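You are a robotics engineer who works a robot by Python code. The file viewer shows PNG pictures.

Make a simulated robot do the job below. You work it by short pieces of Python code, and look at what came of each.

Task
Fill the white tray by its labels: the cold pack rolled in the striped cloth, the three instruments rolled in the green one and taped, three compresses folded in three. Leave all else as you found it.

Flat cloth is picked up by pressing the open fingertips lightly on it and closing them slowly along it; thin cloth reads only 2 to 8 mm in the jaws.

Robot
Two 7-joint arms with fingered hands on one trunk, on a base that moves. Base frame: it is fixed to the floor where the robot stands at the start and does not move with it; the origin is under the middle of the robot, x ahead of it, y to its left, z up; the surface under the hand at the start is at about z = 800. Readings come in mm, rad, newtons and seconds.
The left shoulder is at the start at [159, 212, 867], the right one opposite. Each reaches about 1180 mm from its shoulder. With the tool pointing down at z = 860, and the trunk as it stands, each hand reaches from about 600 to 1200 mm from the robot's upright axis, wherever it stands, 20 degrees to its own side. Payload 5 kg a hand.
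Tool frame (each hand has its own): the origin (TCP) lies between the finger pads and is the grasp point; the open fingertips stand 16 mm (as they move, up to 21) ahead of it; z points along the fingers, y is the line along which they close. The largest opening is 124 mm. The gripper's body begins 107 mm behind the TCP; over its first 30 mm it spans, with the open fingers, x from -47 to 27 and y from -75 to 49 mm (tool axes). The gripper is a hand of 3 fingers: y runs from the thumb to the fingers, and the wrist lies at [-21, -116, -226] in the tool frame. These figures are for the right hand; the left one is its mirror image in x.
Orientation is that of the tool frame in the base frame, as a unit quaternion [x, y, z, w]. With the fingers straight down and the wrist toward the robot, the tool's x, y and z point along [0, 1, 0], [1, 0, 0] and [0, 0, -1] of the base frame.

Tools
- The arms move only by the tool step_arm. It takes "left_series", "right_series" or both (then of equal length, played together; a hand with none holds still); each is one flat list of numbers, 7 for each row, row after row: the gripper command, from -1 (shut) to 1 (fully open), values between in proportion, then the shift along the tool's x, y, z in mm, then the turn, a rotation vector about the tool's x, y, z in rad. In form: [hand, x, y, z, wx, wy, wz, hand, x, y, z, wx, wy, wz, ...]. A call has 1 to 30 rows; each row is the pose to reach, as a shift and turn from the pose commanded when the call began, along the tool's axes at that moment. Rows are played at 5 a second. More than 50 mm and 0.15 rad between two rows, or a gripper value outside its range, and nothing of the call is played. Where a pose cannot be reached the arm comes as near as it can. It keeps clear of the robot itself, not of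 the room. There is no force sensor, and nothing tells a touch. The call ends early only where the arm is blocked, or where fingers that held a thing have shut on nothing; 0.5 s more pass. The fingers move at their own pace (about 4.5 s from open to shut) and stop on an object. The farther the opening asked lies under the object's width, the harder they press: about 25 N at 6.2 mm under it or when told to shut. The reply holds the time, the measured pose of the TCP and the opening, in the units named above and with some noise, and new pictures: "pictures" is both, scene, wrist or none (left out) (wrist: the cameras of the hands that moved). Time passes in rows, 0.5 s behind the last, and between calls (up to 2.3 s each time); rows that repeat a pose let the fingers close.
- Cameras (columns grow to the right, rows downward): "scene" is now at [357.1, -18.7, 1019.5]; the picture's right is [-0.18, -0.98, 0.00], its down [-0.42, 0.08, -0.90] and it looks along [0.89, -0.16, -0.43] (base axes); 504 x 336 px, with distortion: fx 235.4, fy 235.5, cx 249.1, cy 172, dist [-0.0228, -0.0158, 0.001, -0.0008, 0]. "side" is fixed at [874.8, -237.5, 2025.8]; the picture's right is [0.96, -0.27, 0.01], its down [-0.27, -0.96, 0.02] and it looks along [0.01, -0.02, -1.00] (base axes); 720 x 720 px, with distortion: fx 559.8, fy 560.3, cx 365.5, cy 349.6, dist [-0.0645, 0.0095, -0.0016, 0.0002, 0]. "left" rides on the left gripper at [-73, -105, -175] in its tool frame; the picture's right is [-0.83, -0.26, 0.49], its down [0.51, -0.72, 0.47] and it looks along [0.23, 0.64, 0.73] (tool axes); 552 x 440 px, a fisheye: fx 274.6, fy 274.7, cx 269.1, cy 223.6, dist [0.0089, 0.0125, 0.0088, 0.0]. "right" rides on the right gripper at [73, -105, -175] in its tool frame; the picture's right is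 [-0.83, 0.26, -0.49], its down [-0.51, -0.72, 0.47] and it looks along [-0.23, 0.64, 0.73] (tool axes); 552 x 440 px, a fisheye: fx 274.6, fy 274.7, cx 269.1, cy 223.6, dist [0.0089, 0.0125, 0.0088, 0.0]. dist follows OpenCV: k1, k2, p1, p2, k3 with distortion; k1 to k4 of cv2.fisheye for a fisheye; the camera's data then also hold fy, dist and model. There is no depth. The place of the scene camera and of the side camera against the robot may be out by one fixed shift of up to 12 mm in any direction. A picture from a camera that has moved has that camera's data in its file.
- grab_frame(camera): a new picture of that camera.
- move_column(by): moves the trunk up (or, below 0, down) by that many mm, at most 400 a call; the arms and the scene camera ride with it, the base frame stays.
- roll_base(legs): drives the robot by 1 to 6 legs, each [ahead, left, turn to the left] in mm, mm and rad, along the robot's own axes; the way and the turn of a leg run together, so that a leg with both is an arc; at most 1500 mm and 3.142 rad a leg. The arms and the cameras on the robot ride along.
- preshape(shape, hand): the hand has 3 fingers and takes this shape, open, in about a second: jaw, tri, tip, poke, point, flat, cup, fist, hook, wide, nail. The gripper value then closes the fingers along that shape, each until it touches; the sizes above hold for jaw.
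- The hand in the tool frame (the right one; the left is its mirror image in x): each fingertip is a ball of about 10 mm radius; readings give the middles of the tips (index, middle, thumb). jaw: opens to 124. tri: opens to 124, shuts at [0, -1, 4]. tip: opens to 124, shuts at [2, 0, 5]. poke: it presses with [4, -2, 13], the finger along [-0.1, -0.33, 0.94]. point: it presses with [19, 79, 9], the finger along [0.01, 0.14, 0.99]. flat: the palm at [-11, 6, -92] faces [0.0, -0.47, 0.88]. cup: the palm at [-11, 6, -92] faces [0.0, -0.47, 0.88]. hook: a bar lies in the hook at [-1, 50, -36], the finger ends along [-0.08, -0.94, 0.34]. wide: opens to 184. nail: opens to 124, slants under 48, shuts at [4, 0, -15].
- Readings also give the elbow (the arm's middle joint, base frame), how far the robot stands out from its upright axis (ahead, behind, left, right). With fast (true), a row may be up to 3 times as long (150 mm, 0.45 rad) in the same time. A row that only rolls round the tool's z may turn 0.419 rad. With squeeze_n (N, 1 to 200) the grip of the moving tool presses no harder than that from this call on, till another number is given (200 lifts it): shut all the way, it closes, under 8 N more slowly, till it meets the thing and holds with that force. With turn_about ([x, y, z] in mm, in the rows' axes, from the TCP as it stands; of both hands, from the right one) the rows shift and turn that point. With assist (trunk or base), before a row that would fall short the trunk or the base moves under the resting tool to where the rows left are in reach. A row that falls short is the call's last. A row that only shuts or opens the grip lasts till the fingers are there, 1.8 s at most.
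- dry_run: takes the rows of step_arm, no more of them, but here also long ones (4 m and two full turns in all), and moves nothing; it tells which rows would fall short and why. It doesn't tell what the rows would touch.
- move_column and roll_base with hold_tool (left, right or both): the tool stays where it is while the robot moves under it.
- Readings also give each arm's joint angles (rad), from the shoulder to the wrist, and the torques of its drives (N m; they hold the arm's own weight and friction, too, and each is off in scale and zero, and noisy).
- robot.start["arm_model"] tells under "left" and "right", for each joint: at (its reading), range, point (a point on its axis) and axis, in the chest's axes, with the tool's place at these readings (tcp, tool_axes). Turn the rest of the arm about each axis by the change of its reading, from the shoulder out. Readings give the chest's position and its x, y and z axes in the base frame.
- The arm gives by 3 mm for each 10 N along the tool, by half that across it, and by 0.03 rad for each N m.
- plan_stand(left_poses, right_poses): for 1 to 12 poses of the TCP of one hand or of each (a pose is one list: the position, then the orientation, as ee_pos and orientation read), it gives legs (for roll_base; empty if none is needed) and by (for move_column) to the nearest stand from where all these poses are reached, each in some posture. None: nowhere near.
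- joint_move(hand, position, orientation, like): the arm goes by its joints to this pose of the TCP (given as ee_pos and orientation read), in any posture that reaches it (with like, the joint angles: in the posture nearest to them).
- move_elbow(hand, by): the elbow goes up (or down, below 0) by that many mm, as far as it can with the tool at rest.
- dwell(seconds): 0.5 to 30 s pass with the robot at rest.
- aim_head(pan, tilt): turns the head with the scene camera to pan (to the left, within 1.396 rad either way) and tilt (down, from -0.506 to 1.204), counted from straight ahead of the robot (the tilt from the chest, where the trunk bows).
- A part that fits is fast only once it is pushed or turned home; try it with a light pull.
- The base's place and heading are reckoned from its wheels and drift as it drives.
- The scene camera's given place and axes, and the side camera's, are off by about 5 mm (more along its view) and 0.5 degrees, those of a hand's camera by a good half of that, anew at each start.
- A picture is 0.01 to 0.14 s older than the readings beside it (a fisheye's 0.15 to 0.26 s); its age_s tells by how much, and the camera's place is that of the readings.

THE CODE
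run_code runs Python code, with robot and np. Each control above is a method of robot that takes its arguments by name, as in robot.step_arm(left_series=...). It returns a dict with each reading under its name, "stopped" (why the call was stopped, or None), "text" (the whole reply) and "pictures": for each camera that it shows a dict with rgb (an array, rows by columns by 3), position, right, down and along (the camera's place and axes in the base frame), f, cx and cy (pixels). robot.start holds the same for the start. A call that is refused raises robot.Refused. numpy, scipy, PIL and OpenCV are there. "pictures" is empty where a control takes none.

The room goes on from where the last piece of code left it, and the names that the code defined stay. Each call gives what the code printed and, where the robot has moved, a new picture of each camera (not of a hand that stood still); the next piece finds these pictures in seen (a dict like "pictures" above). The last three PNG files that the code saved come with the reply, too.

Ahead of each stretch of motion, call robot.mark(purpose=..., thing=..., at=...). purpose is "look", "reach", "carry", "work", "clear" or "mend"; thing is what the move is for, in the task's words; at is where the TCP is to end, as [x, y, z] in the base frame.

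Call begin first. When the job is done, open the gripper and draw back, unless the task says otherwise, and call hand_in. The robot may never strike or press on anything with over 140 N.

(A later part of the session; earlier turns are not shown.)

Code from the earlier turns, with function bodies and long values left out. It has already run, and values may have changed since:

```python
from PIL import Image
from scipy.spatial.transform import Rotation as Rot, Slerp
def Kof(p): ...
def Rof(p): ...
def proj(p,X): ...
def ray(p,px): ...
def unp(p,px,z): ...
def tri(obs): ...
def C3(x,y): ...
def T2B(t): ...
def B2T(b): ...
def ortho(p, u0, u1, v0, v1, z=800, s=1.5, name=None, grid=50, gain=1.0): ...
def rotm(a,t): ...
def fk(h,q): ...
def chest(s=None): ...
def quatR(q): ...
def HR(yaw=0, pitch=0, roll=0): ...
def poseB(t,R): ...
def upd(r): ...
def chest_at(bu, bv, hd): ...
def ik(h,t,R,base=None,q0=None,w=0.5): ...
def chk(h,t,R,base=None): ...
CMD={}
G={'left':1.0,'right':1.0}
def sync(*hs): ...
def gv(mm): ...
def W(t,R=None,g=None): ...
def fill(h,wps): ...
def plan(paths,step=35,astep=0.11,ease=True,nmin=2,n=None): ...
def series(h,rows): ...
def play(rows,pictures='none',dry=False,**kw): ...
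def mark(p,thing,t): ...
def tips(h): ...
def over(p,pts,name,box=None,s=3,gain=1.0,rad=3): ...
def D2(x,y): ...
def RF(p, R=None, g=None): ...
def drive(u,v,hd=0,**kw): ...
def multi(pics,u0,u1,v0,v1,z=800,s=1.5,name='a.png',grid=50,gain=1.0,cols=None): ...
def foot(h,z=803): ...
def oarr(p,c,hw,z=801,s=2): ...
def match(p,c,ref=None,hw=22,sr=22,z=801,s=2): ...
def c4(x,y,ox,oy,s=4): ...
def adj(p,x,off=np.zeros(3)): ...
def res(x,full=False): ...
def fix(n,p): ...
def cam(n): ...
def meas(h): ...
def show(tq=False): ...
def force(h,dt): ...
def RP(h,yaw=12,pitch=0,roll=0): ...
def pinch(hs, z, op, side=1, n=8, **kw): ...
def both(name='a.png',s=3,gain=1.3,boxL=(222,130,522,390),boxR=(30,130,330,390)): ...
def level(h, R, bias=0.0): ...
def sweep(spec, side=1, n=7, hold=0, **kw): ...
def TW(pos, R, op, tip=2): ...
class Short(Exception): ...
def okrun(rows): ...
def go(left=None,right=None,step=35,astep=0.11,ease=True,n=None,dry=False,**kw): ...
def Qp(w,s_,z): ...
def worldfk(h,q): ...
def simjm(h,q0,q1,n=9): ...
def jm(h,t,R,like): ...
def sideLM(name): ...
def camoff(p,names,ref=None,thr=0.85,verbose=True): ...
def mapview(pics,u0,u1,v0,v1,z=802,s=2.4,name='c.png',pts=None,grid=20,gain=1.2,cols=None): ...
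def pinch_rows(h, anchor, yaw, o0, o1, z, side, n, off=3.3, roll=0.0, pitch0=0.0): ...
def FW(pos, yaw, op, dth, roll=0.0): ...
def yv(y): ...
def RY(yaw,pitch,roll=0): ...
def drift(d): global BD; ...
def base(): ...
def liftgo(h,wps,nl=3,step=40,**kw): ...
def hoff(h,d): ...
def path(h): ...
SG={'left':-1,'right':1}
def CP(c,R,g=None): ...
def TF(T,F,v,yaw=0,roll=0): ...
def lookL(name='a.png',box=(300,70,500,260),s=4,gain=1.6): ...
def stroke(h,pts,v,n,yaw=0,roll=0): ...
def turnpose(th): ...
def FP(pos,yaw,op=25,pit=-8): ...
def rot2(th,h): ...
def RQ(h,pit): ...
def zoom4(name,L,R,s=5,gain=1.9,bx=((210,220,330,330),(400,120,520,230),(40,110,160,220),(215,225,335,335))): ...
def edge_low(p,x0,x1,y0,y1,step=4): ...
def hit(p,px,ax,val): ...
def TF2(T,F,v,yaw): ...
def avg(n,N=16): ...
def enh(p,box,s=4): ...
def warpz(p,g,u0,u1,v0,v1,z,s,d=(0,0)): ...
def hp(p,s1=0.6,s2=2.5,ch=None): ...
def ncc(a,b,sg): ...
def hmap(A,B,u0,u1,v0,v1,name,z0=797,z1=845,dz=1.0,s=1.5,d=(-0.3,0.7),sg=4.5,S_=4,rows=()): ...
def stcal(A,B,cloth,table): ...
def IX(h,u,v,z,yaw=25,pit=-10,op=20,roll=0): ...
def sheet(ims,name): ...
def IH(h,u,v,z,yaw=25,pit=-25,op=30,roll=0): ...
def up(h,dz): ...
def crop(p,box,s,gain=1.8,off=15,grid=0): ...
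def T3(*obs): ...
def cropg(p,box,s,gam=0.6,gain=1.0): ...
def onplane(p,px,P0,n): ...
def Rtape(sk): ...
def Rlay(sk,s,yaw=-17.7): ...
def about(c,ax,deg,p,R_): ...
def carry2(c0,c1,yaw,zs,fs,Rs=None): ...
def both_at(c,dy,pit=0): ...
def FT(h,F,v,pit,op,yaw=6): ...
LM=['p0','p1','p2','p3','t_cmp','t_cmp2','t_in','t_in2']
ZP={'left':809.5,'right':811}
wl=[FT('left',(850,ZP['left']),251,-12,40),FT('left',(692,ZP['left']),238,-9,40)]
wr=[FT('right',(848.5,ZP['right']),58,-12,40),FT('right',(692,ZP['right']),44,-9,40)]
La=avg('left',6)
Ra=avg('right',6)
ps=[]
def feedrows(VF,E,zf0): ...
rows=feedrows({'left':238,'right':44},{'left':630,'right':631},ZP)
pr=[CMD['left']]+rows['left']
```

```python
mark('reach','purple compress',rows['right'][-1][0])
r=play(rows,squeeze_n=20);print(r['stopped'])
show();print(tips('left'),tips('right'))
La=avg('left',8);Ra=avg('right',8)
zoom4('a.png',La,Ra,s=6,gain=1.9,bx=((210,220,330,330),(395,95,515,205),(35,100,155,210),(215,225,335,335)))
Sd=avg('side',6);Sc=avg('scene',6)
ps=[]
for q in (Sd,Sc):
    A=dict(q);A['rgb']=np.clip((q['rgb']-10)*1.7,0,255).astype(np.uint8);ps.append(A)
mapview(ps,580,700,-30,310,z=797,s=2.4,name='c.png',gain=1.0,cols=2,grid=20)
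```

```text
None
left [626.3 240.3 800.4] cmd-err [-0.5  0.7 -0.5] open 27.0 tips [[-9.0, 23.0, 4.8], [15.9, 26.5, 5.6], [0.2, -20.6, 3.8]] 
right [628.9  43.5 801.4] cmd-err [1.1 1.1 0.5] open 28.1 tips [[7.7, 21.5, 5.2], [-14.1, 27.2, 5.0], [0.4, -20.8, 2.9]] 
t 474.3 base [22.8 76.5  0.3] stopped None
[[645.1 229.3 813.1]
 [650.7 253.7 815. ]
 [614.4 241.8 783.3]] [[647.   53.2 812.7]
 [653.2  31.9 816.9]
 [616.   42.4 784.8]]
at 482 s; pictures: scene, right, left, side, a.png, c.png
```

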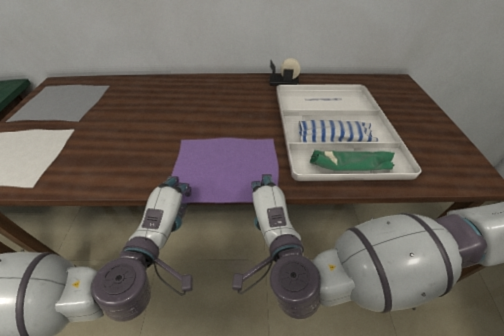

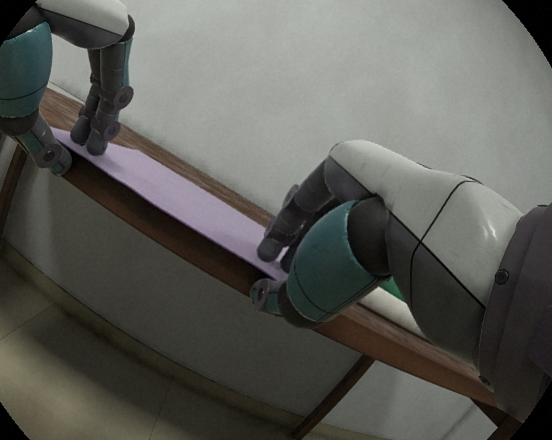

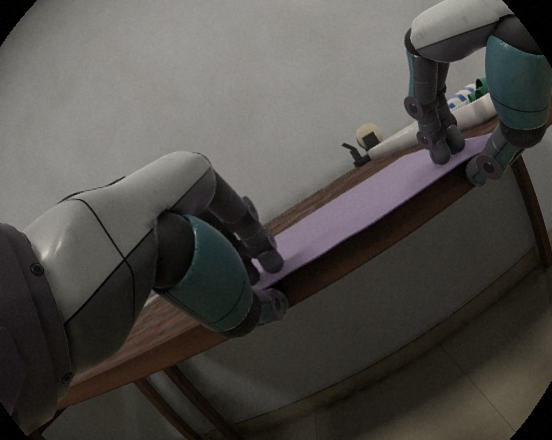

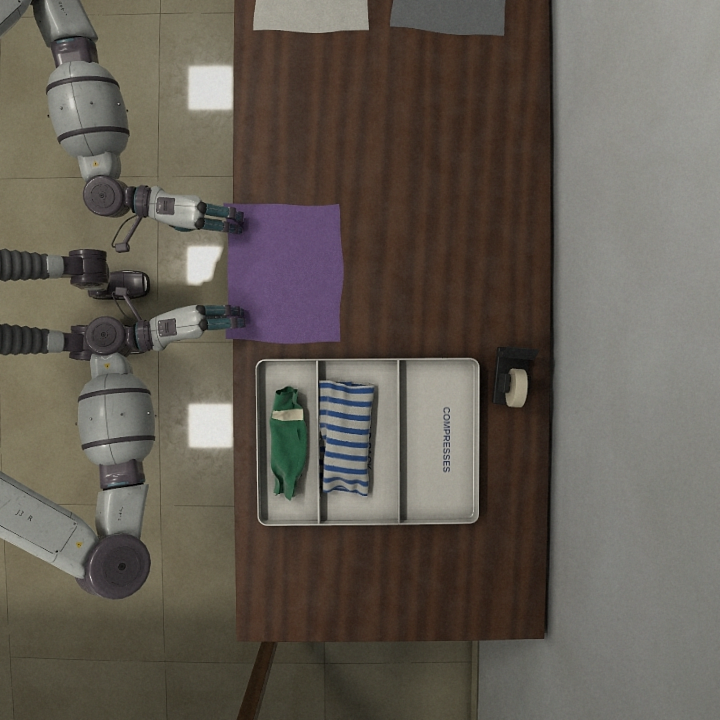

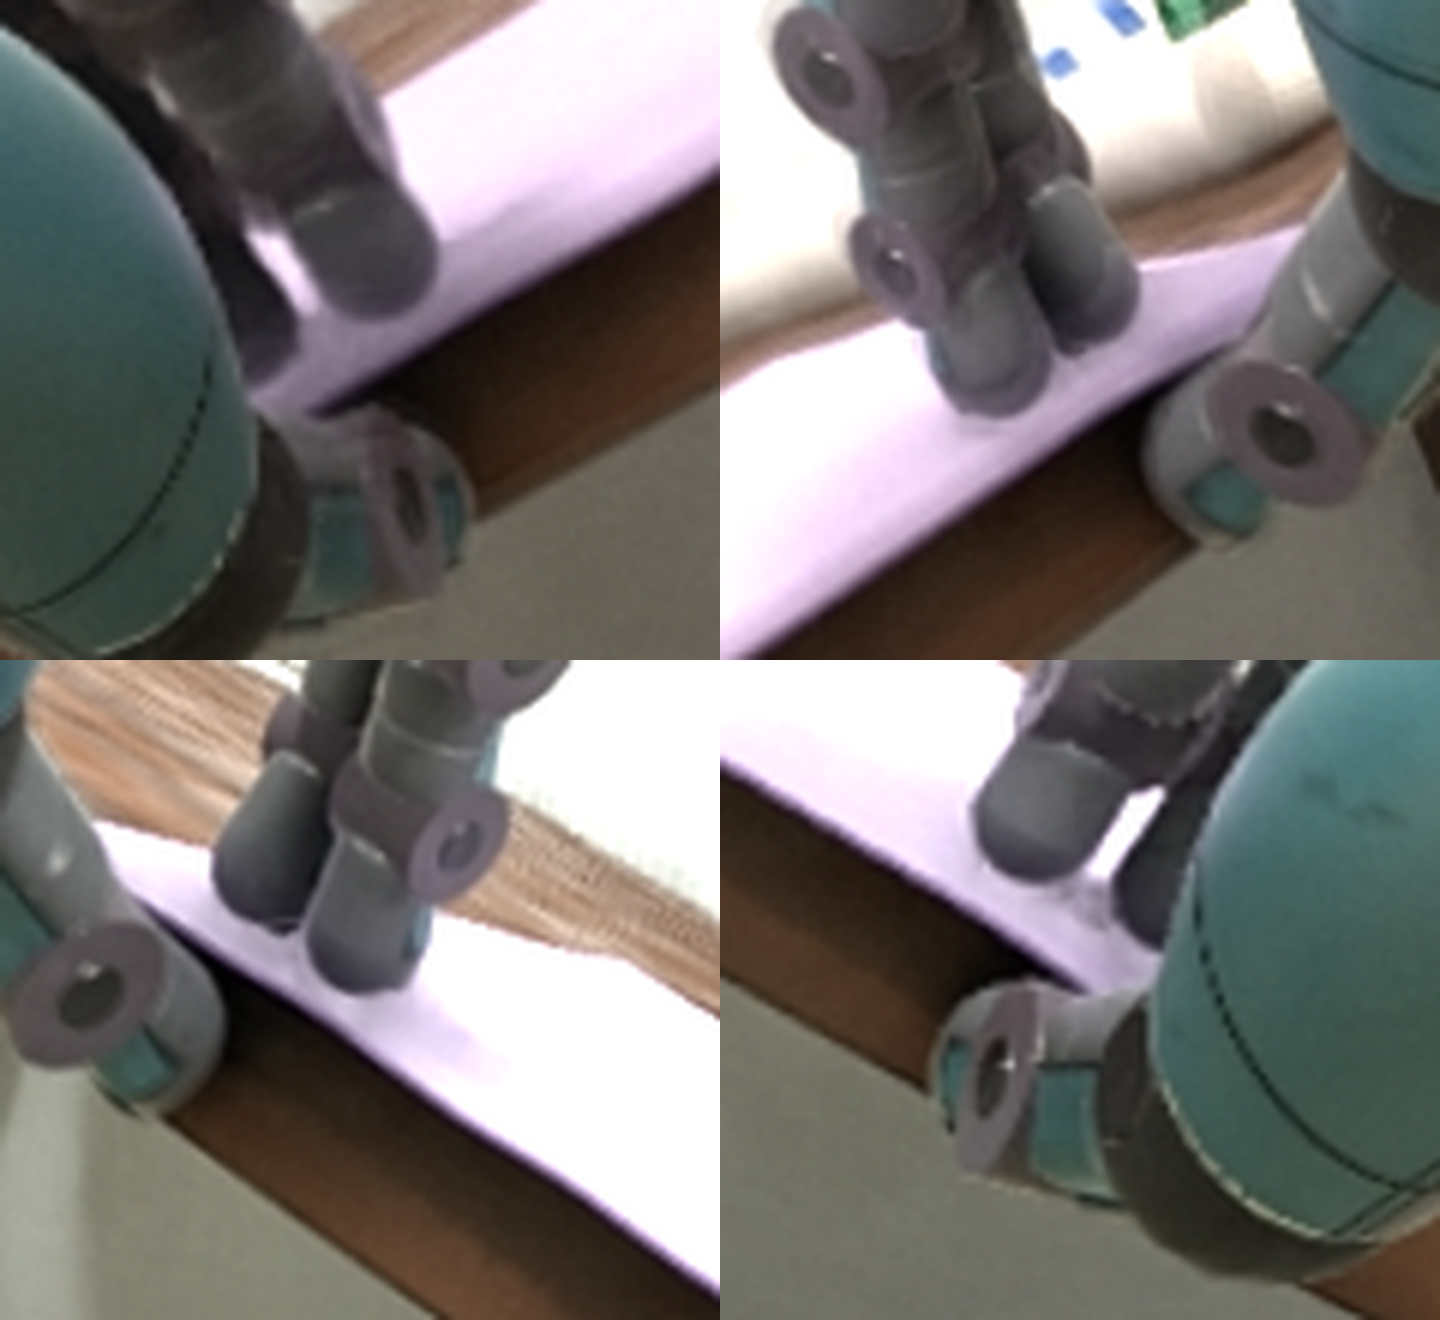

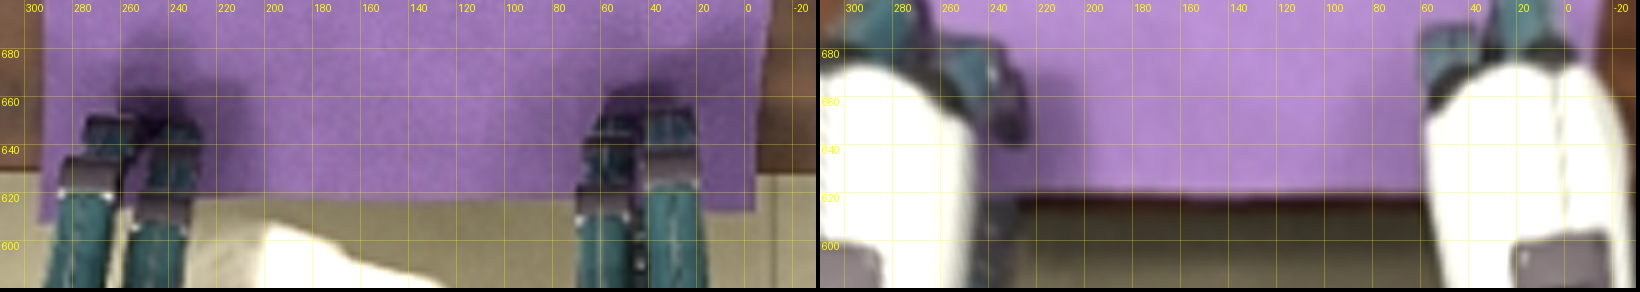

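```python
L=avg('left',8);Rr=avg('right',8);S=avg('side',4);C=avg('scene',6)
show()
print(tips('left'),tips('right'))
for n,p in (('a.png',L),('b.png',Rr)):
    Image.fromarray(np.clip(p['rgb']*1.2,0,255).astype(np.uint8)).resize((1104,880),Image.BICUBIC).save(n)
Image.fromarray(np.clip(C['rgb']*1.2,0,255).astype(np.uint8)).resize((1008,672),Image.BICUBIC).save('c.png')
```

```text
left [626.3 240.3 800.4] cmd-err [-0.5  0.7 -0.5] open 27.0 tips [[-9.0, 23.0, 4.8], [15.9, 26.5, 5.6], [0.2, -20.6, 3.8]] 
right [628.9  43.5 801.4] cmd-err [1.1 1.1 0.5] open 28.1 tips [[7.7, 21.5, 5.2], [-14.1, 27.2, 5.0], [0.4, -20.8, 2.9]] 
t 474.3 base [22.8 76.5  0.3] stopped None
[[645.1 229.3 813.1]
 [650.7 253.7 815. ]
 [614.4 241.8 783.3]] [[647.   53.2 812.7]
 [653.2  31.9 816.9]
 [616.   42.4 784.8]]
at 482 s; pictures: a.png, b.png, c.png
```

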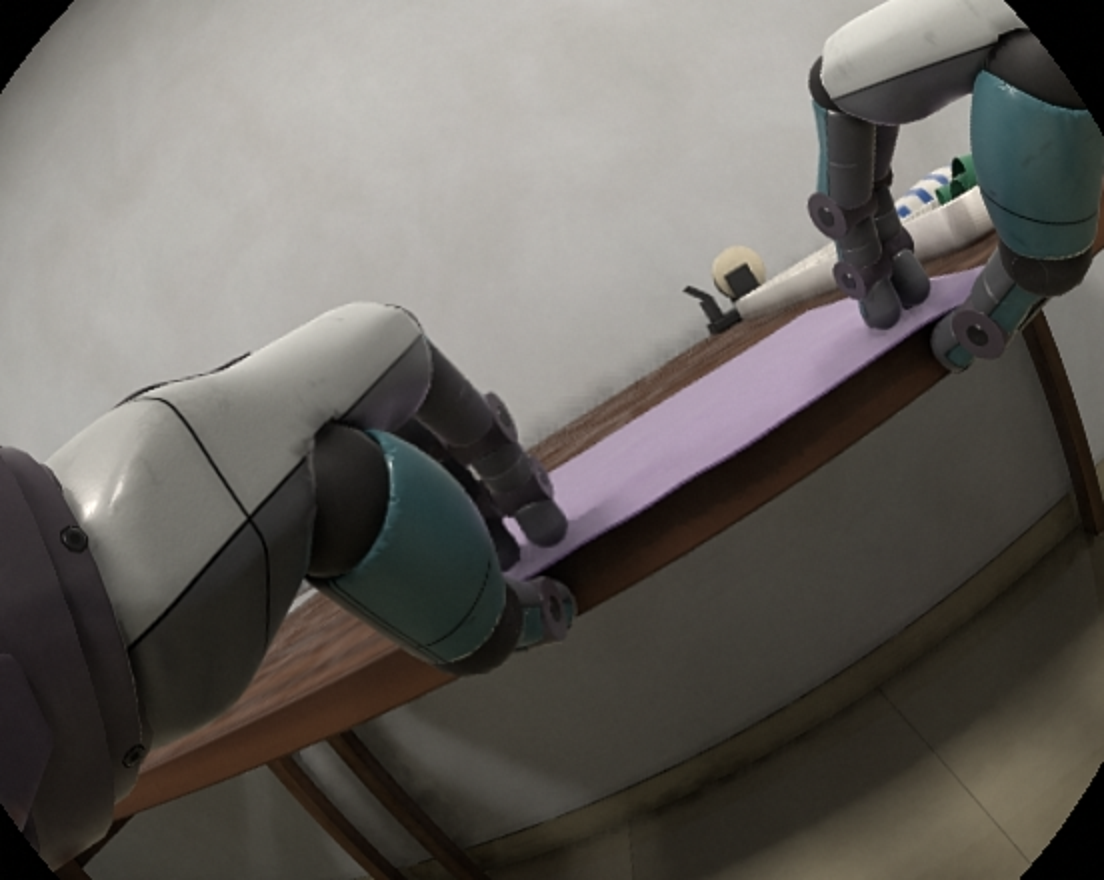

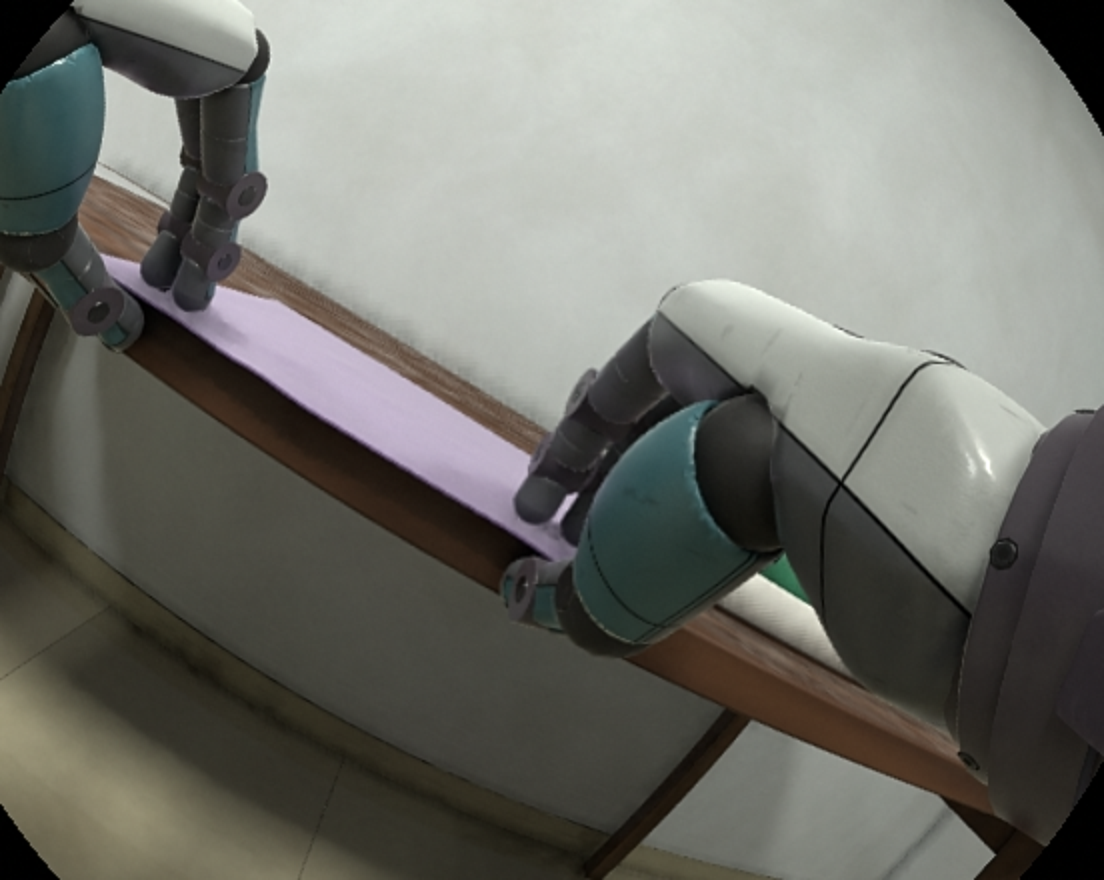

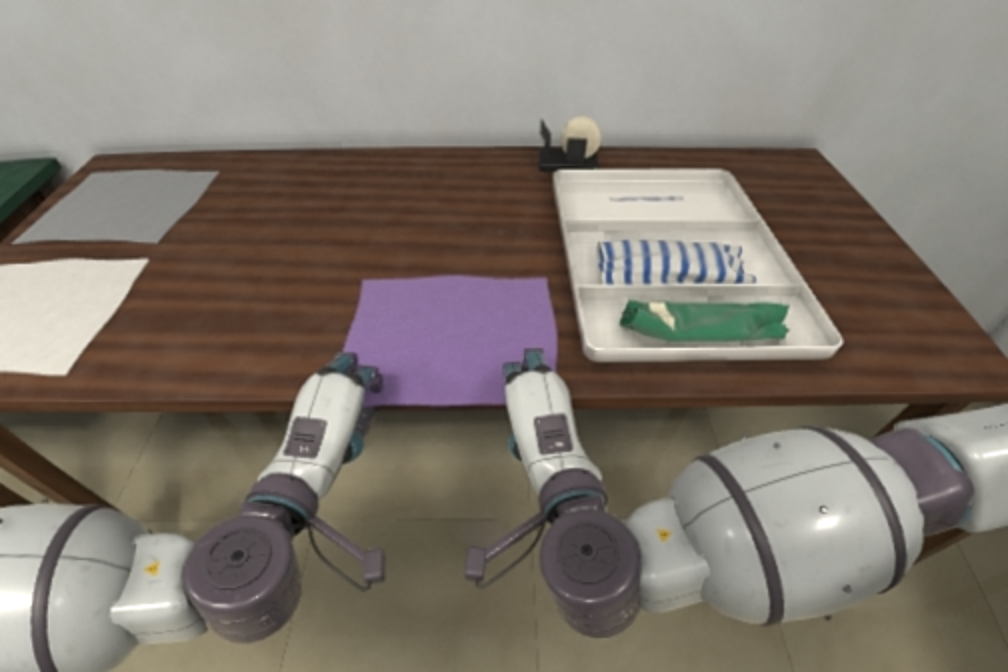

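```python
r=robot.grab_frame(camera='left');print([k for k in r.keys()][:30]);print(r['text'][:600])
for h in ('left','right'):
    p,R=CMD[h];op=(G[h]+1)*62
    print(h,p,op,p+R@np.array([0,op/2+10,5.]),p+R@np.array([0,-(op/2+10),3.]))
```

```text
['stopped', 'text', 'taken', 'pictures']
taken
left [626.8 239.6 800.9] 13.90726667435232 [642.3 238.  809.2] [616.8 240.7 786.9]
right [627.8  42.4 800.9] 13.90726667435232 [643.3  44.  809.2] [617.8  41.3 786.9]
at 482 s; pictures: none, as the robot has not moved
```

```python
print('left index',T3((L,(272,261)),(Rr,(96.5,144))))
print('right index',T3((L,(440,153)),(Rr,(269,249.5))))
for h in('left','right'):
    for t in tips(h): print(h,np.round(t),np.round(proj(L,T2B(t))),np.round(proj(Rr,T2B(t))))
sheet([crop(L,(220,220,320,340),5,1.6,5,10),crop(L,(410,110,520,200),5,1.6,5,10)],'a.png')
sheet([crop(Rr,(30,100,140,190),5,1.6,5,10),crop(Rr,(220,210,320,330),5,1.6,5,10)],'b.png')
```

```text
left index (array([642.6, 230.6, 813.9]), [[0.1, 0.1], [0.1, -0.1]])
right index (array([642.9,  53.6, 815. ]), [[-0.4, -0.8], [-0.5, 0.8]])
left [645. 229. 813.] [[274. 260.]] [[ 99. 146.]]
left [651. 254. 815.] [[250. 271.]] [[ 85. 133.]]
left [614. 242. 783.] [[279. 310.]] [[ 54. 168.]]
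right [647.  53. 813.] [[439. 155.]] [[267. 252.]]
right [653.  32. 817.] [[449. 141.]] [[290. 258.]]
right [616.  42. 785.] [[480. 175.]] [[262. 299.]]
at 482 s; pictures: a.png, b.png
```

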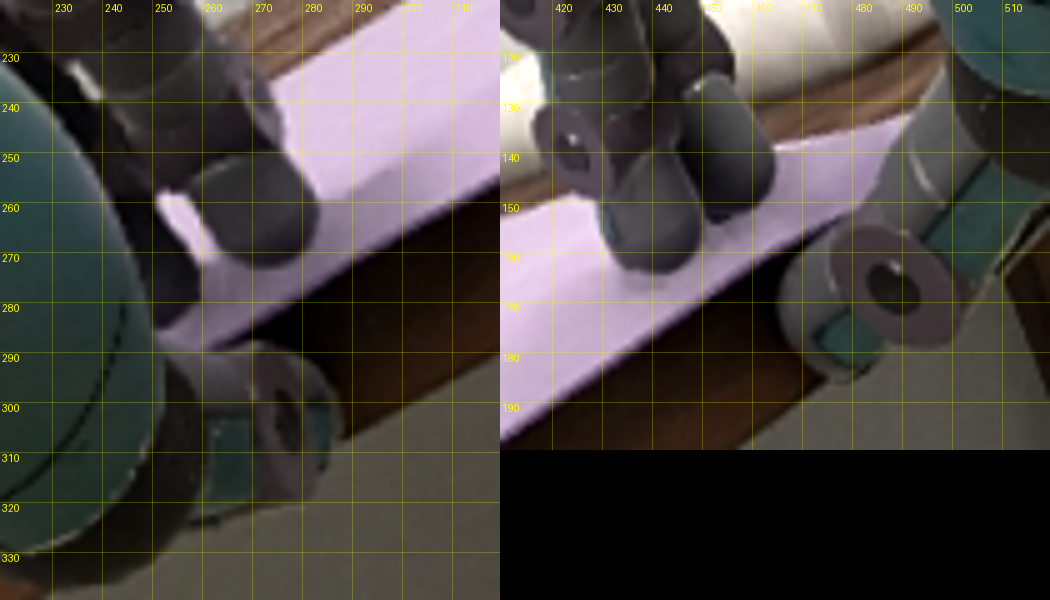

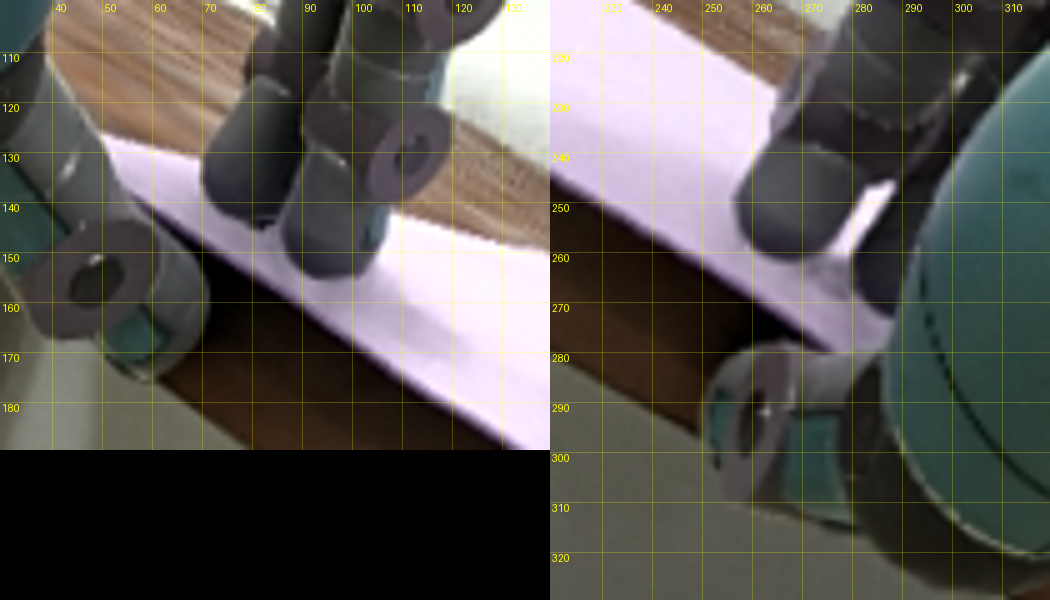

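```python
def closerows(VT,E):
    rows={}
    for h in VT:
        d=E[h]-629.5;R_=HR(6*SG[h],42)
        seq=[((618.3,789.5),13.9),((618.5,795),11),((619,801),5),((620.5,805),0),((620.5,805),0),((620.5,805),0)]
        rows[h]=[TW([T[0]+d,VT[h],T[1]],R_,op,2) for T,op in seq]
    return rows
rows=closerows({'left':240.7,'right':41.3},{'left':630,'right':631})
print(okrun(rows))
mark('reach','purple compress',rows['right'][-1][0])
r=play(rows,squeeze_n=20)
show();print(tips('left'),tips('right'))
L=avg('left',6);Rr=avg('right',6)
sheet([crop(L,(220,220,320,340),5,1.6,5,10),crop(L,(410,110,520,200),5,1.6,5,10)],'a.png')
sheet([crop(Rr,(30,100,140,190),5,1.6,5,10),crop(Rr,(220,210,320,330),5,1.6,5,10)],'b.png')
```

```text
(True, 'every row is in reach')
left [626.2 240.5 813.5] cmd-err [-0.2  0.4 -0.4] open 10.6 tips [[-7.7, 11.1, 3.9], [16.1, 11.6, 3.9], [0.3, -13.3, 2.8]] 
right [628.   41.9 813.2] cmd-err [ 0.7  0.  -0.7] open 18.2 tips [[7.4, 17.4, 4.7], [-15.1, 16.7, 4.2], [1.8, -15.4, 3.2]] 
t 484.1 base [22.8 76.5  0.3] stopped None
[[636.2 231.8 818.1]
 [638.9 255.4 818.4]
 [618.2 241.6 802.5]] [[643.2  51.  821.4]
 [644.8  28.6 821.3]
 [618.6  42.7 800.6]]
at 488 s; pictures: scene, right, left, side, a.png, b.png
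```

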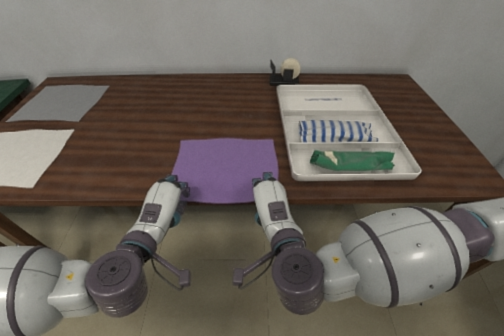

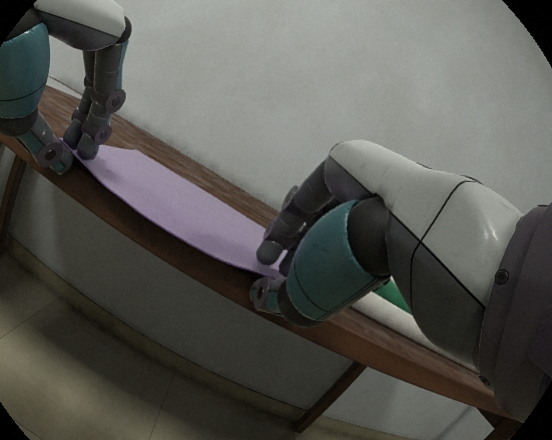

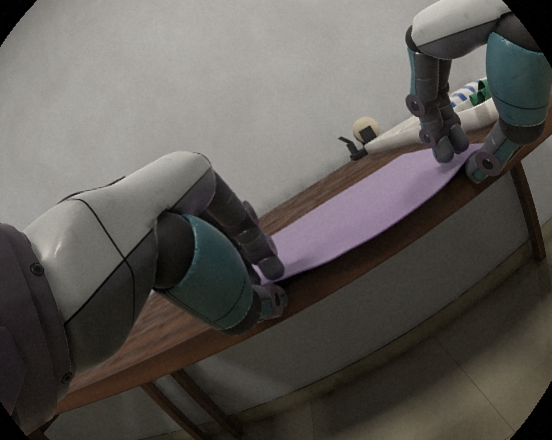

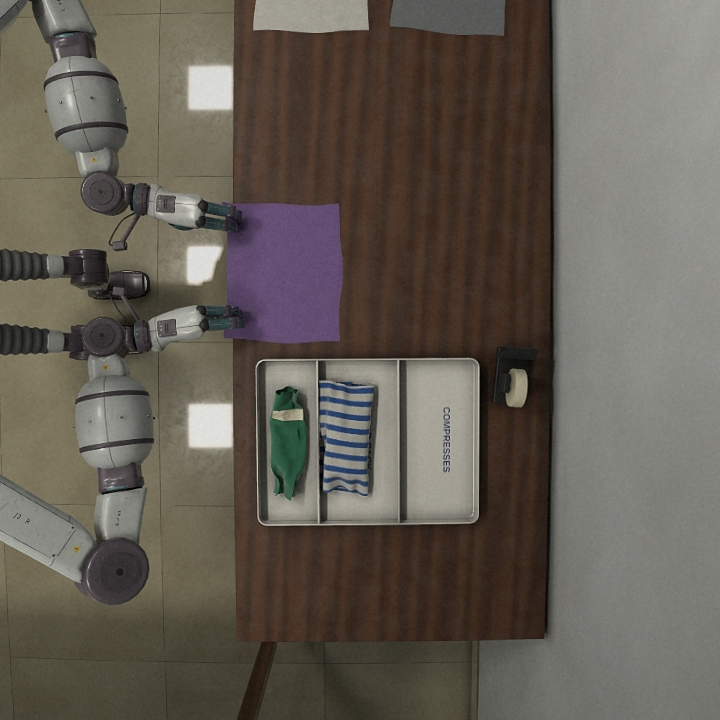

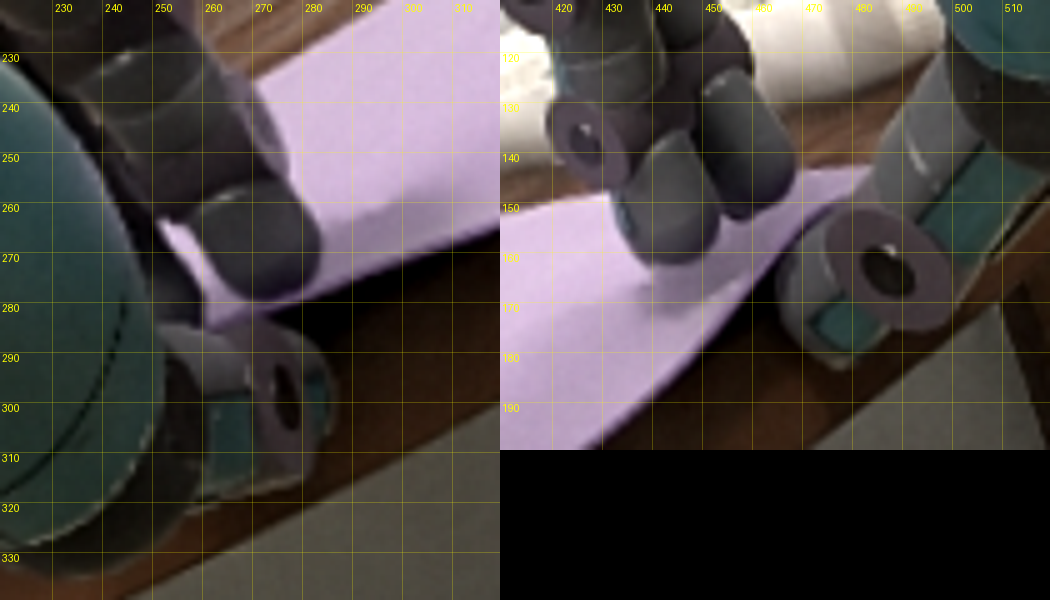

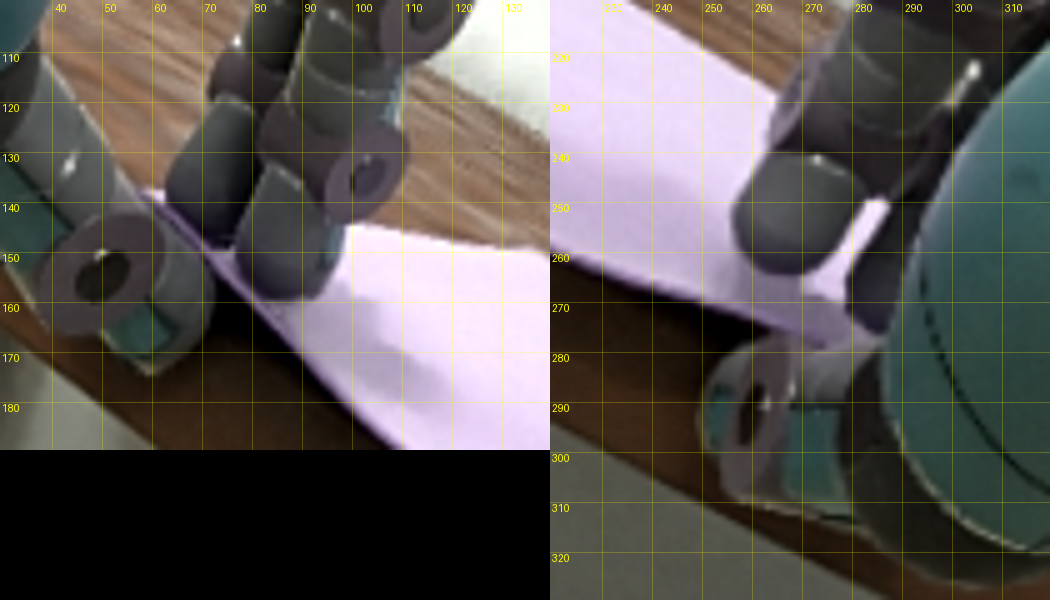

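```python
rows={h:[(CMD[h][0]+[0,0,dz],CMD[h][1],-1.0) for dz in (1.5,3,3,3)] for h in('left','right')}
r=play(rows)
show();print(tips('left'),tips('right'))
L=avg('left',6);Rr=avg('right',6)
sheet([crop(L,(220,220,320,340),5,1.6,5,10),crop(L,(410,110,520,200),5,1.6,5,10)],'a.png')
sheet([crop(Rr,(30,100,140,190),5,1.6,5,10),crop(Rr,(220,210,320,330),5,1.6,5,10)],'b.png')
```

```text
left [626.2 240.6 815.5] cmd-err [-0.1  0.4 -1.4] open 9.9 tips [[-8.8, 10.1, 3.8], [15.4, 10.8, 3.4], [0.1, -14.1, 2.1]] 
right [628.6  41.7 815.8] cmd-err [ 1.2 -0.1 -1.1] open 18.2 tips [[7.4, 17.4, 4.7], [-15.1, 16.7, 4.2], [1.8, -15.4, 3.2]] 
t 491.2 base [22.8 76.5  0.3] stopped None
[[635.3 230.8 819.5]
 [638.1 254.8 820.2]
 [617.3 241.6 804.5]] [[643.8  50.9 824. ]
 [645.4  28.4 823.9]
 [619.2  42.5 803.2]]
at 495 s; pictures: scene, side, a.png, b.png
```

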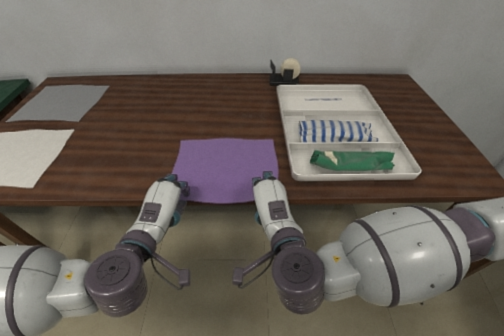

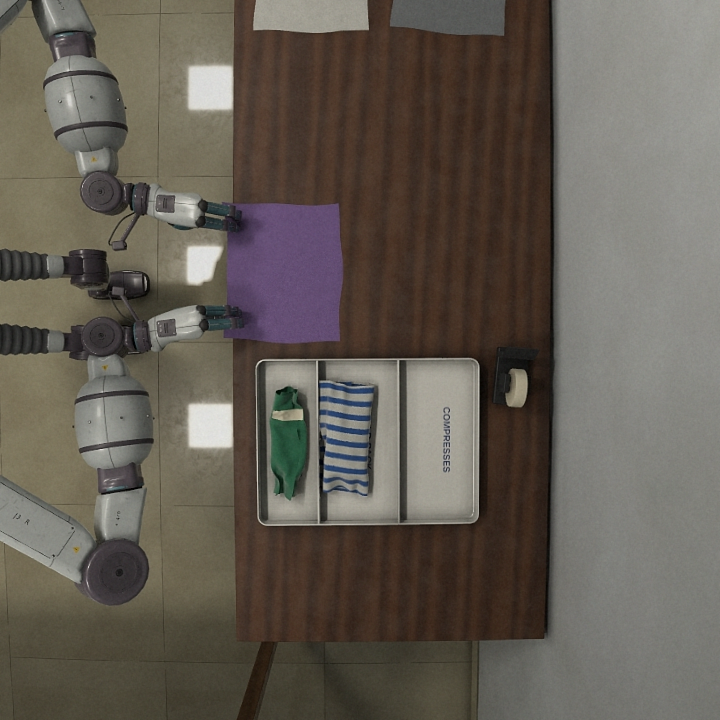

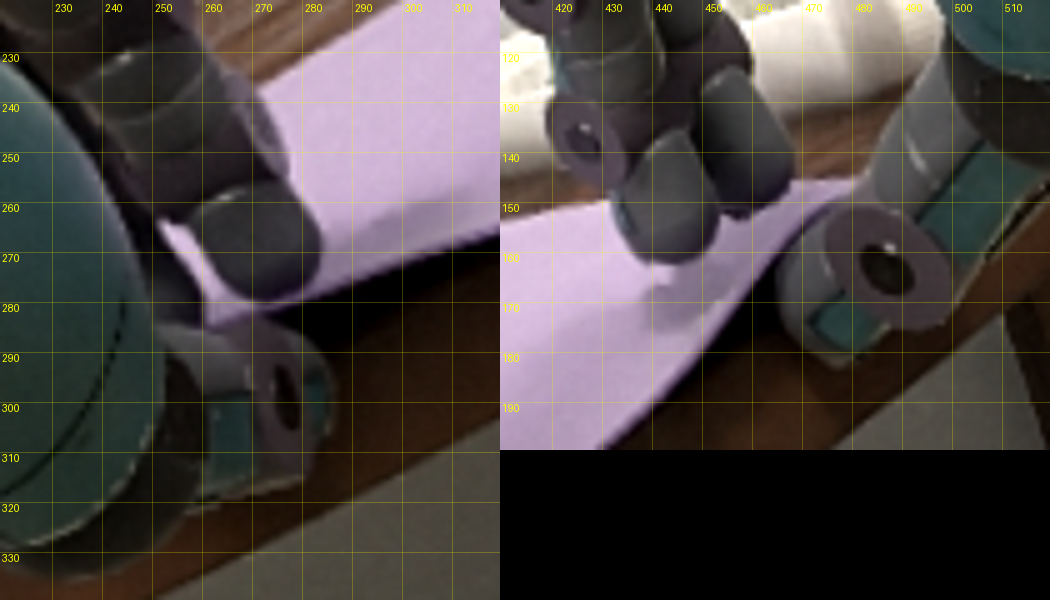

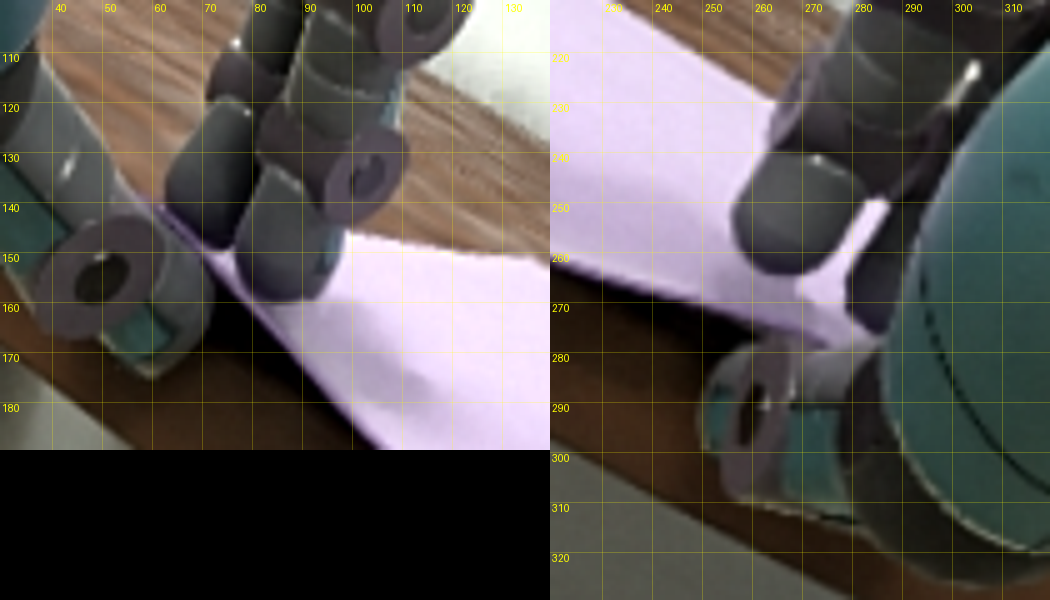

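```python
rows={h:[(CMD[h][0],CMD[h][1],-1.0) for i in range(3)] for h in('left','right')}
r=play(rows,squeeze_n=200)
show();print(tips('left'),tips('right'));print(r['text'][:300])
L=avg('left',6);Rr=avg('right',6)
sheet([crop(L,(220,220,320,340),5,1.6,5,10),crop(L,(410,110,520,200),5,1.6,5,10)],'a.png')
sheet([crop(Rr,(30,100,140,190),5,1.6,5,10),crop(Rr,(220,210,320,330),5,1.6,5,10)],'b.png')
```

```text
left [626.2 240.6 815.6] cmd-err [-0.1  0.4 -1.3] open 9.9 tips [[-8.8, 10.1, 3.8], [15.4, 10.8, 3.4], [0.1, -14.1, 2.1]] 
right [628.6  41.7 815.9] cmd-err [ 1.2 -0.1 -1. ] open 18.2 tips [[7.4, 17.4, 4.7], [-15.1, 16.7, 4.2], [1.8, -15.4, 3.2]] 
t 498.0 base [22.8 76.5  0.3] stopped None
[[635.3 230.8 819.6]
 [638.1 254.8 820.3]
 [617.3 241.6 804.6]] [[643.8  50.9 824.1]
 [645.4  28.4 824. ]
 [619.2  42.5 803.3]]
t: 498.0
left_ee_pos: [661.3, 65.1, 812.3]
left_orientation: [0.771, 0.526, 0.201, 0.298]
left_opening: 9.9
left_shape: jaw
left_fingertips: [[-8.8, 10.1, 3.8], [15.4, 10.8, 3.4], [0.1, -14.1, 2.1]]
left_joint angles: [1.333, 1.094, -1.557, 2.429, -0.611, -1.269, 1.682]
left_joint torques: [21.29, 1
at 502 s; pictures: scene, side, a.png, b.png
```

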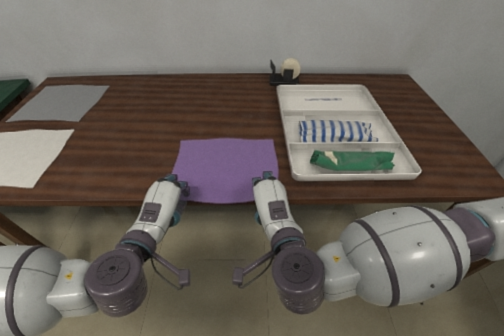

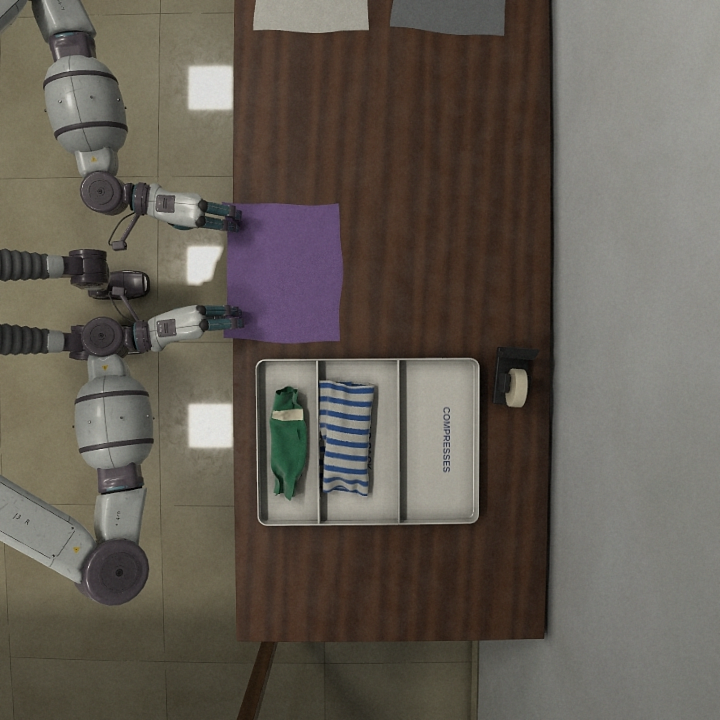

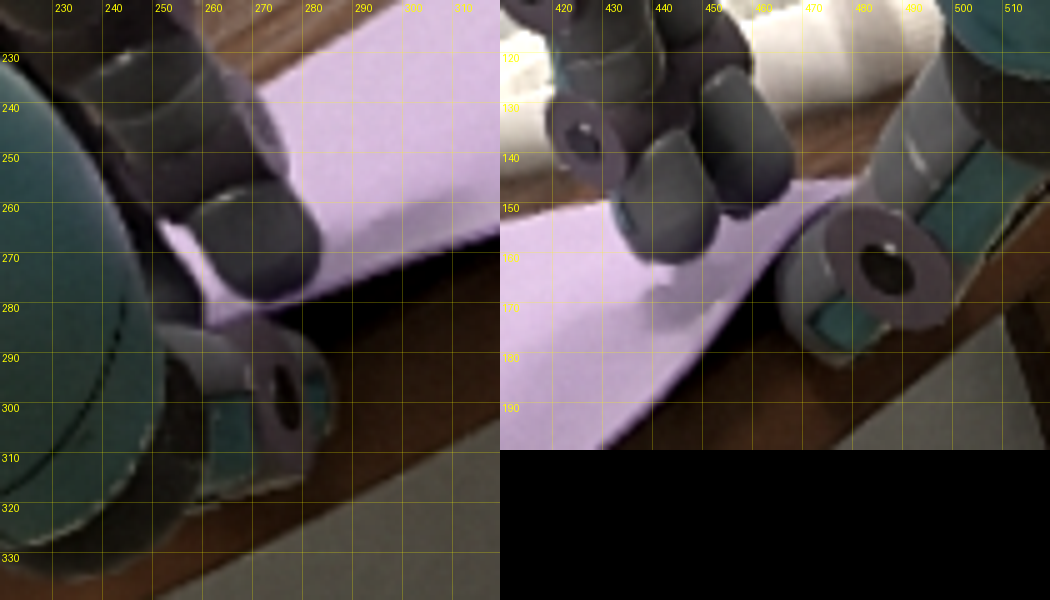

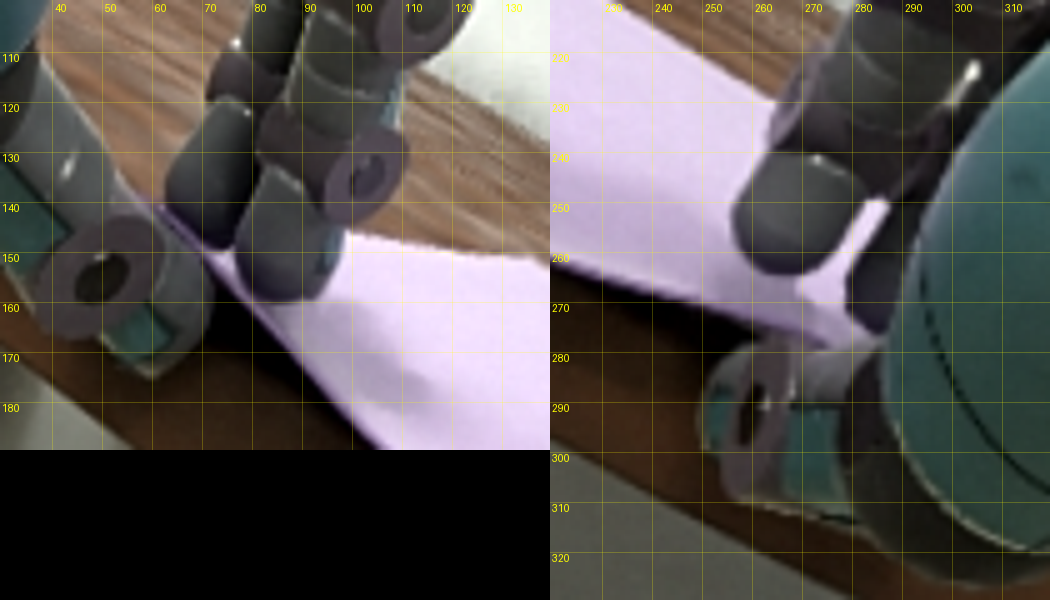

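```python
mark('mend','purple compress',CMD['right'][0])
rows={h:[(CMD[h][0],CMD[h][1],g) for g in (gv(o),gv(o),-1.0,-1.0,-1.0)] for h,o in(('left',15),('right',23))}
r=play(rows,squeeze_n=20)
show();print(tips('left'),tips('right'))
L=avg('left',6);Rr=avg('right',6)
sheet([crop(L,(220,220,320,340),5,1.6,5,10),crop(L,(410,110,520,200),5,1.6,5,10)],'a.png')
sheet([crop(Rr,(30,100,140,190),5,1.6,5,10),crop(Rr,(220,210,320,330),5,1.6,5,10)],'b.png')
```

```text
left [625.5 240.6 816.2] cmd-err [-0.9  0.4 -0.7] open 0.0 tips [[-8.7, 3.9, 4.6], [16.0, 0.2, 4.0], [-0.3, -14.4, 3.1]] 
right [627.9  42.2 817. ] cmd-err [0.5 0.3 0.1] open 0.0 tips [[8.4, 3.3, 5.3], [-15.7, 1.5, 4.2], [0.5, -15.7, 3.4]] 
t 506.1 base [22.8 76.5  0.3] stopped None
[[630.6 231.3 815.4]
 [629.9 256.2 813.4]
 [616.9 241.1 804.3]] [[632.9  51.2 815.3]
 [633.5  27.  815. ]
 [618.5  41.6 804. ]]
at 506 s; pictures: scene, right, left, side, a.png, b.png
```

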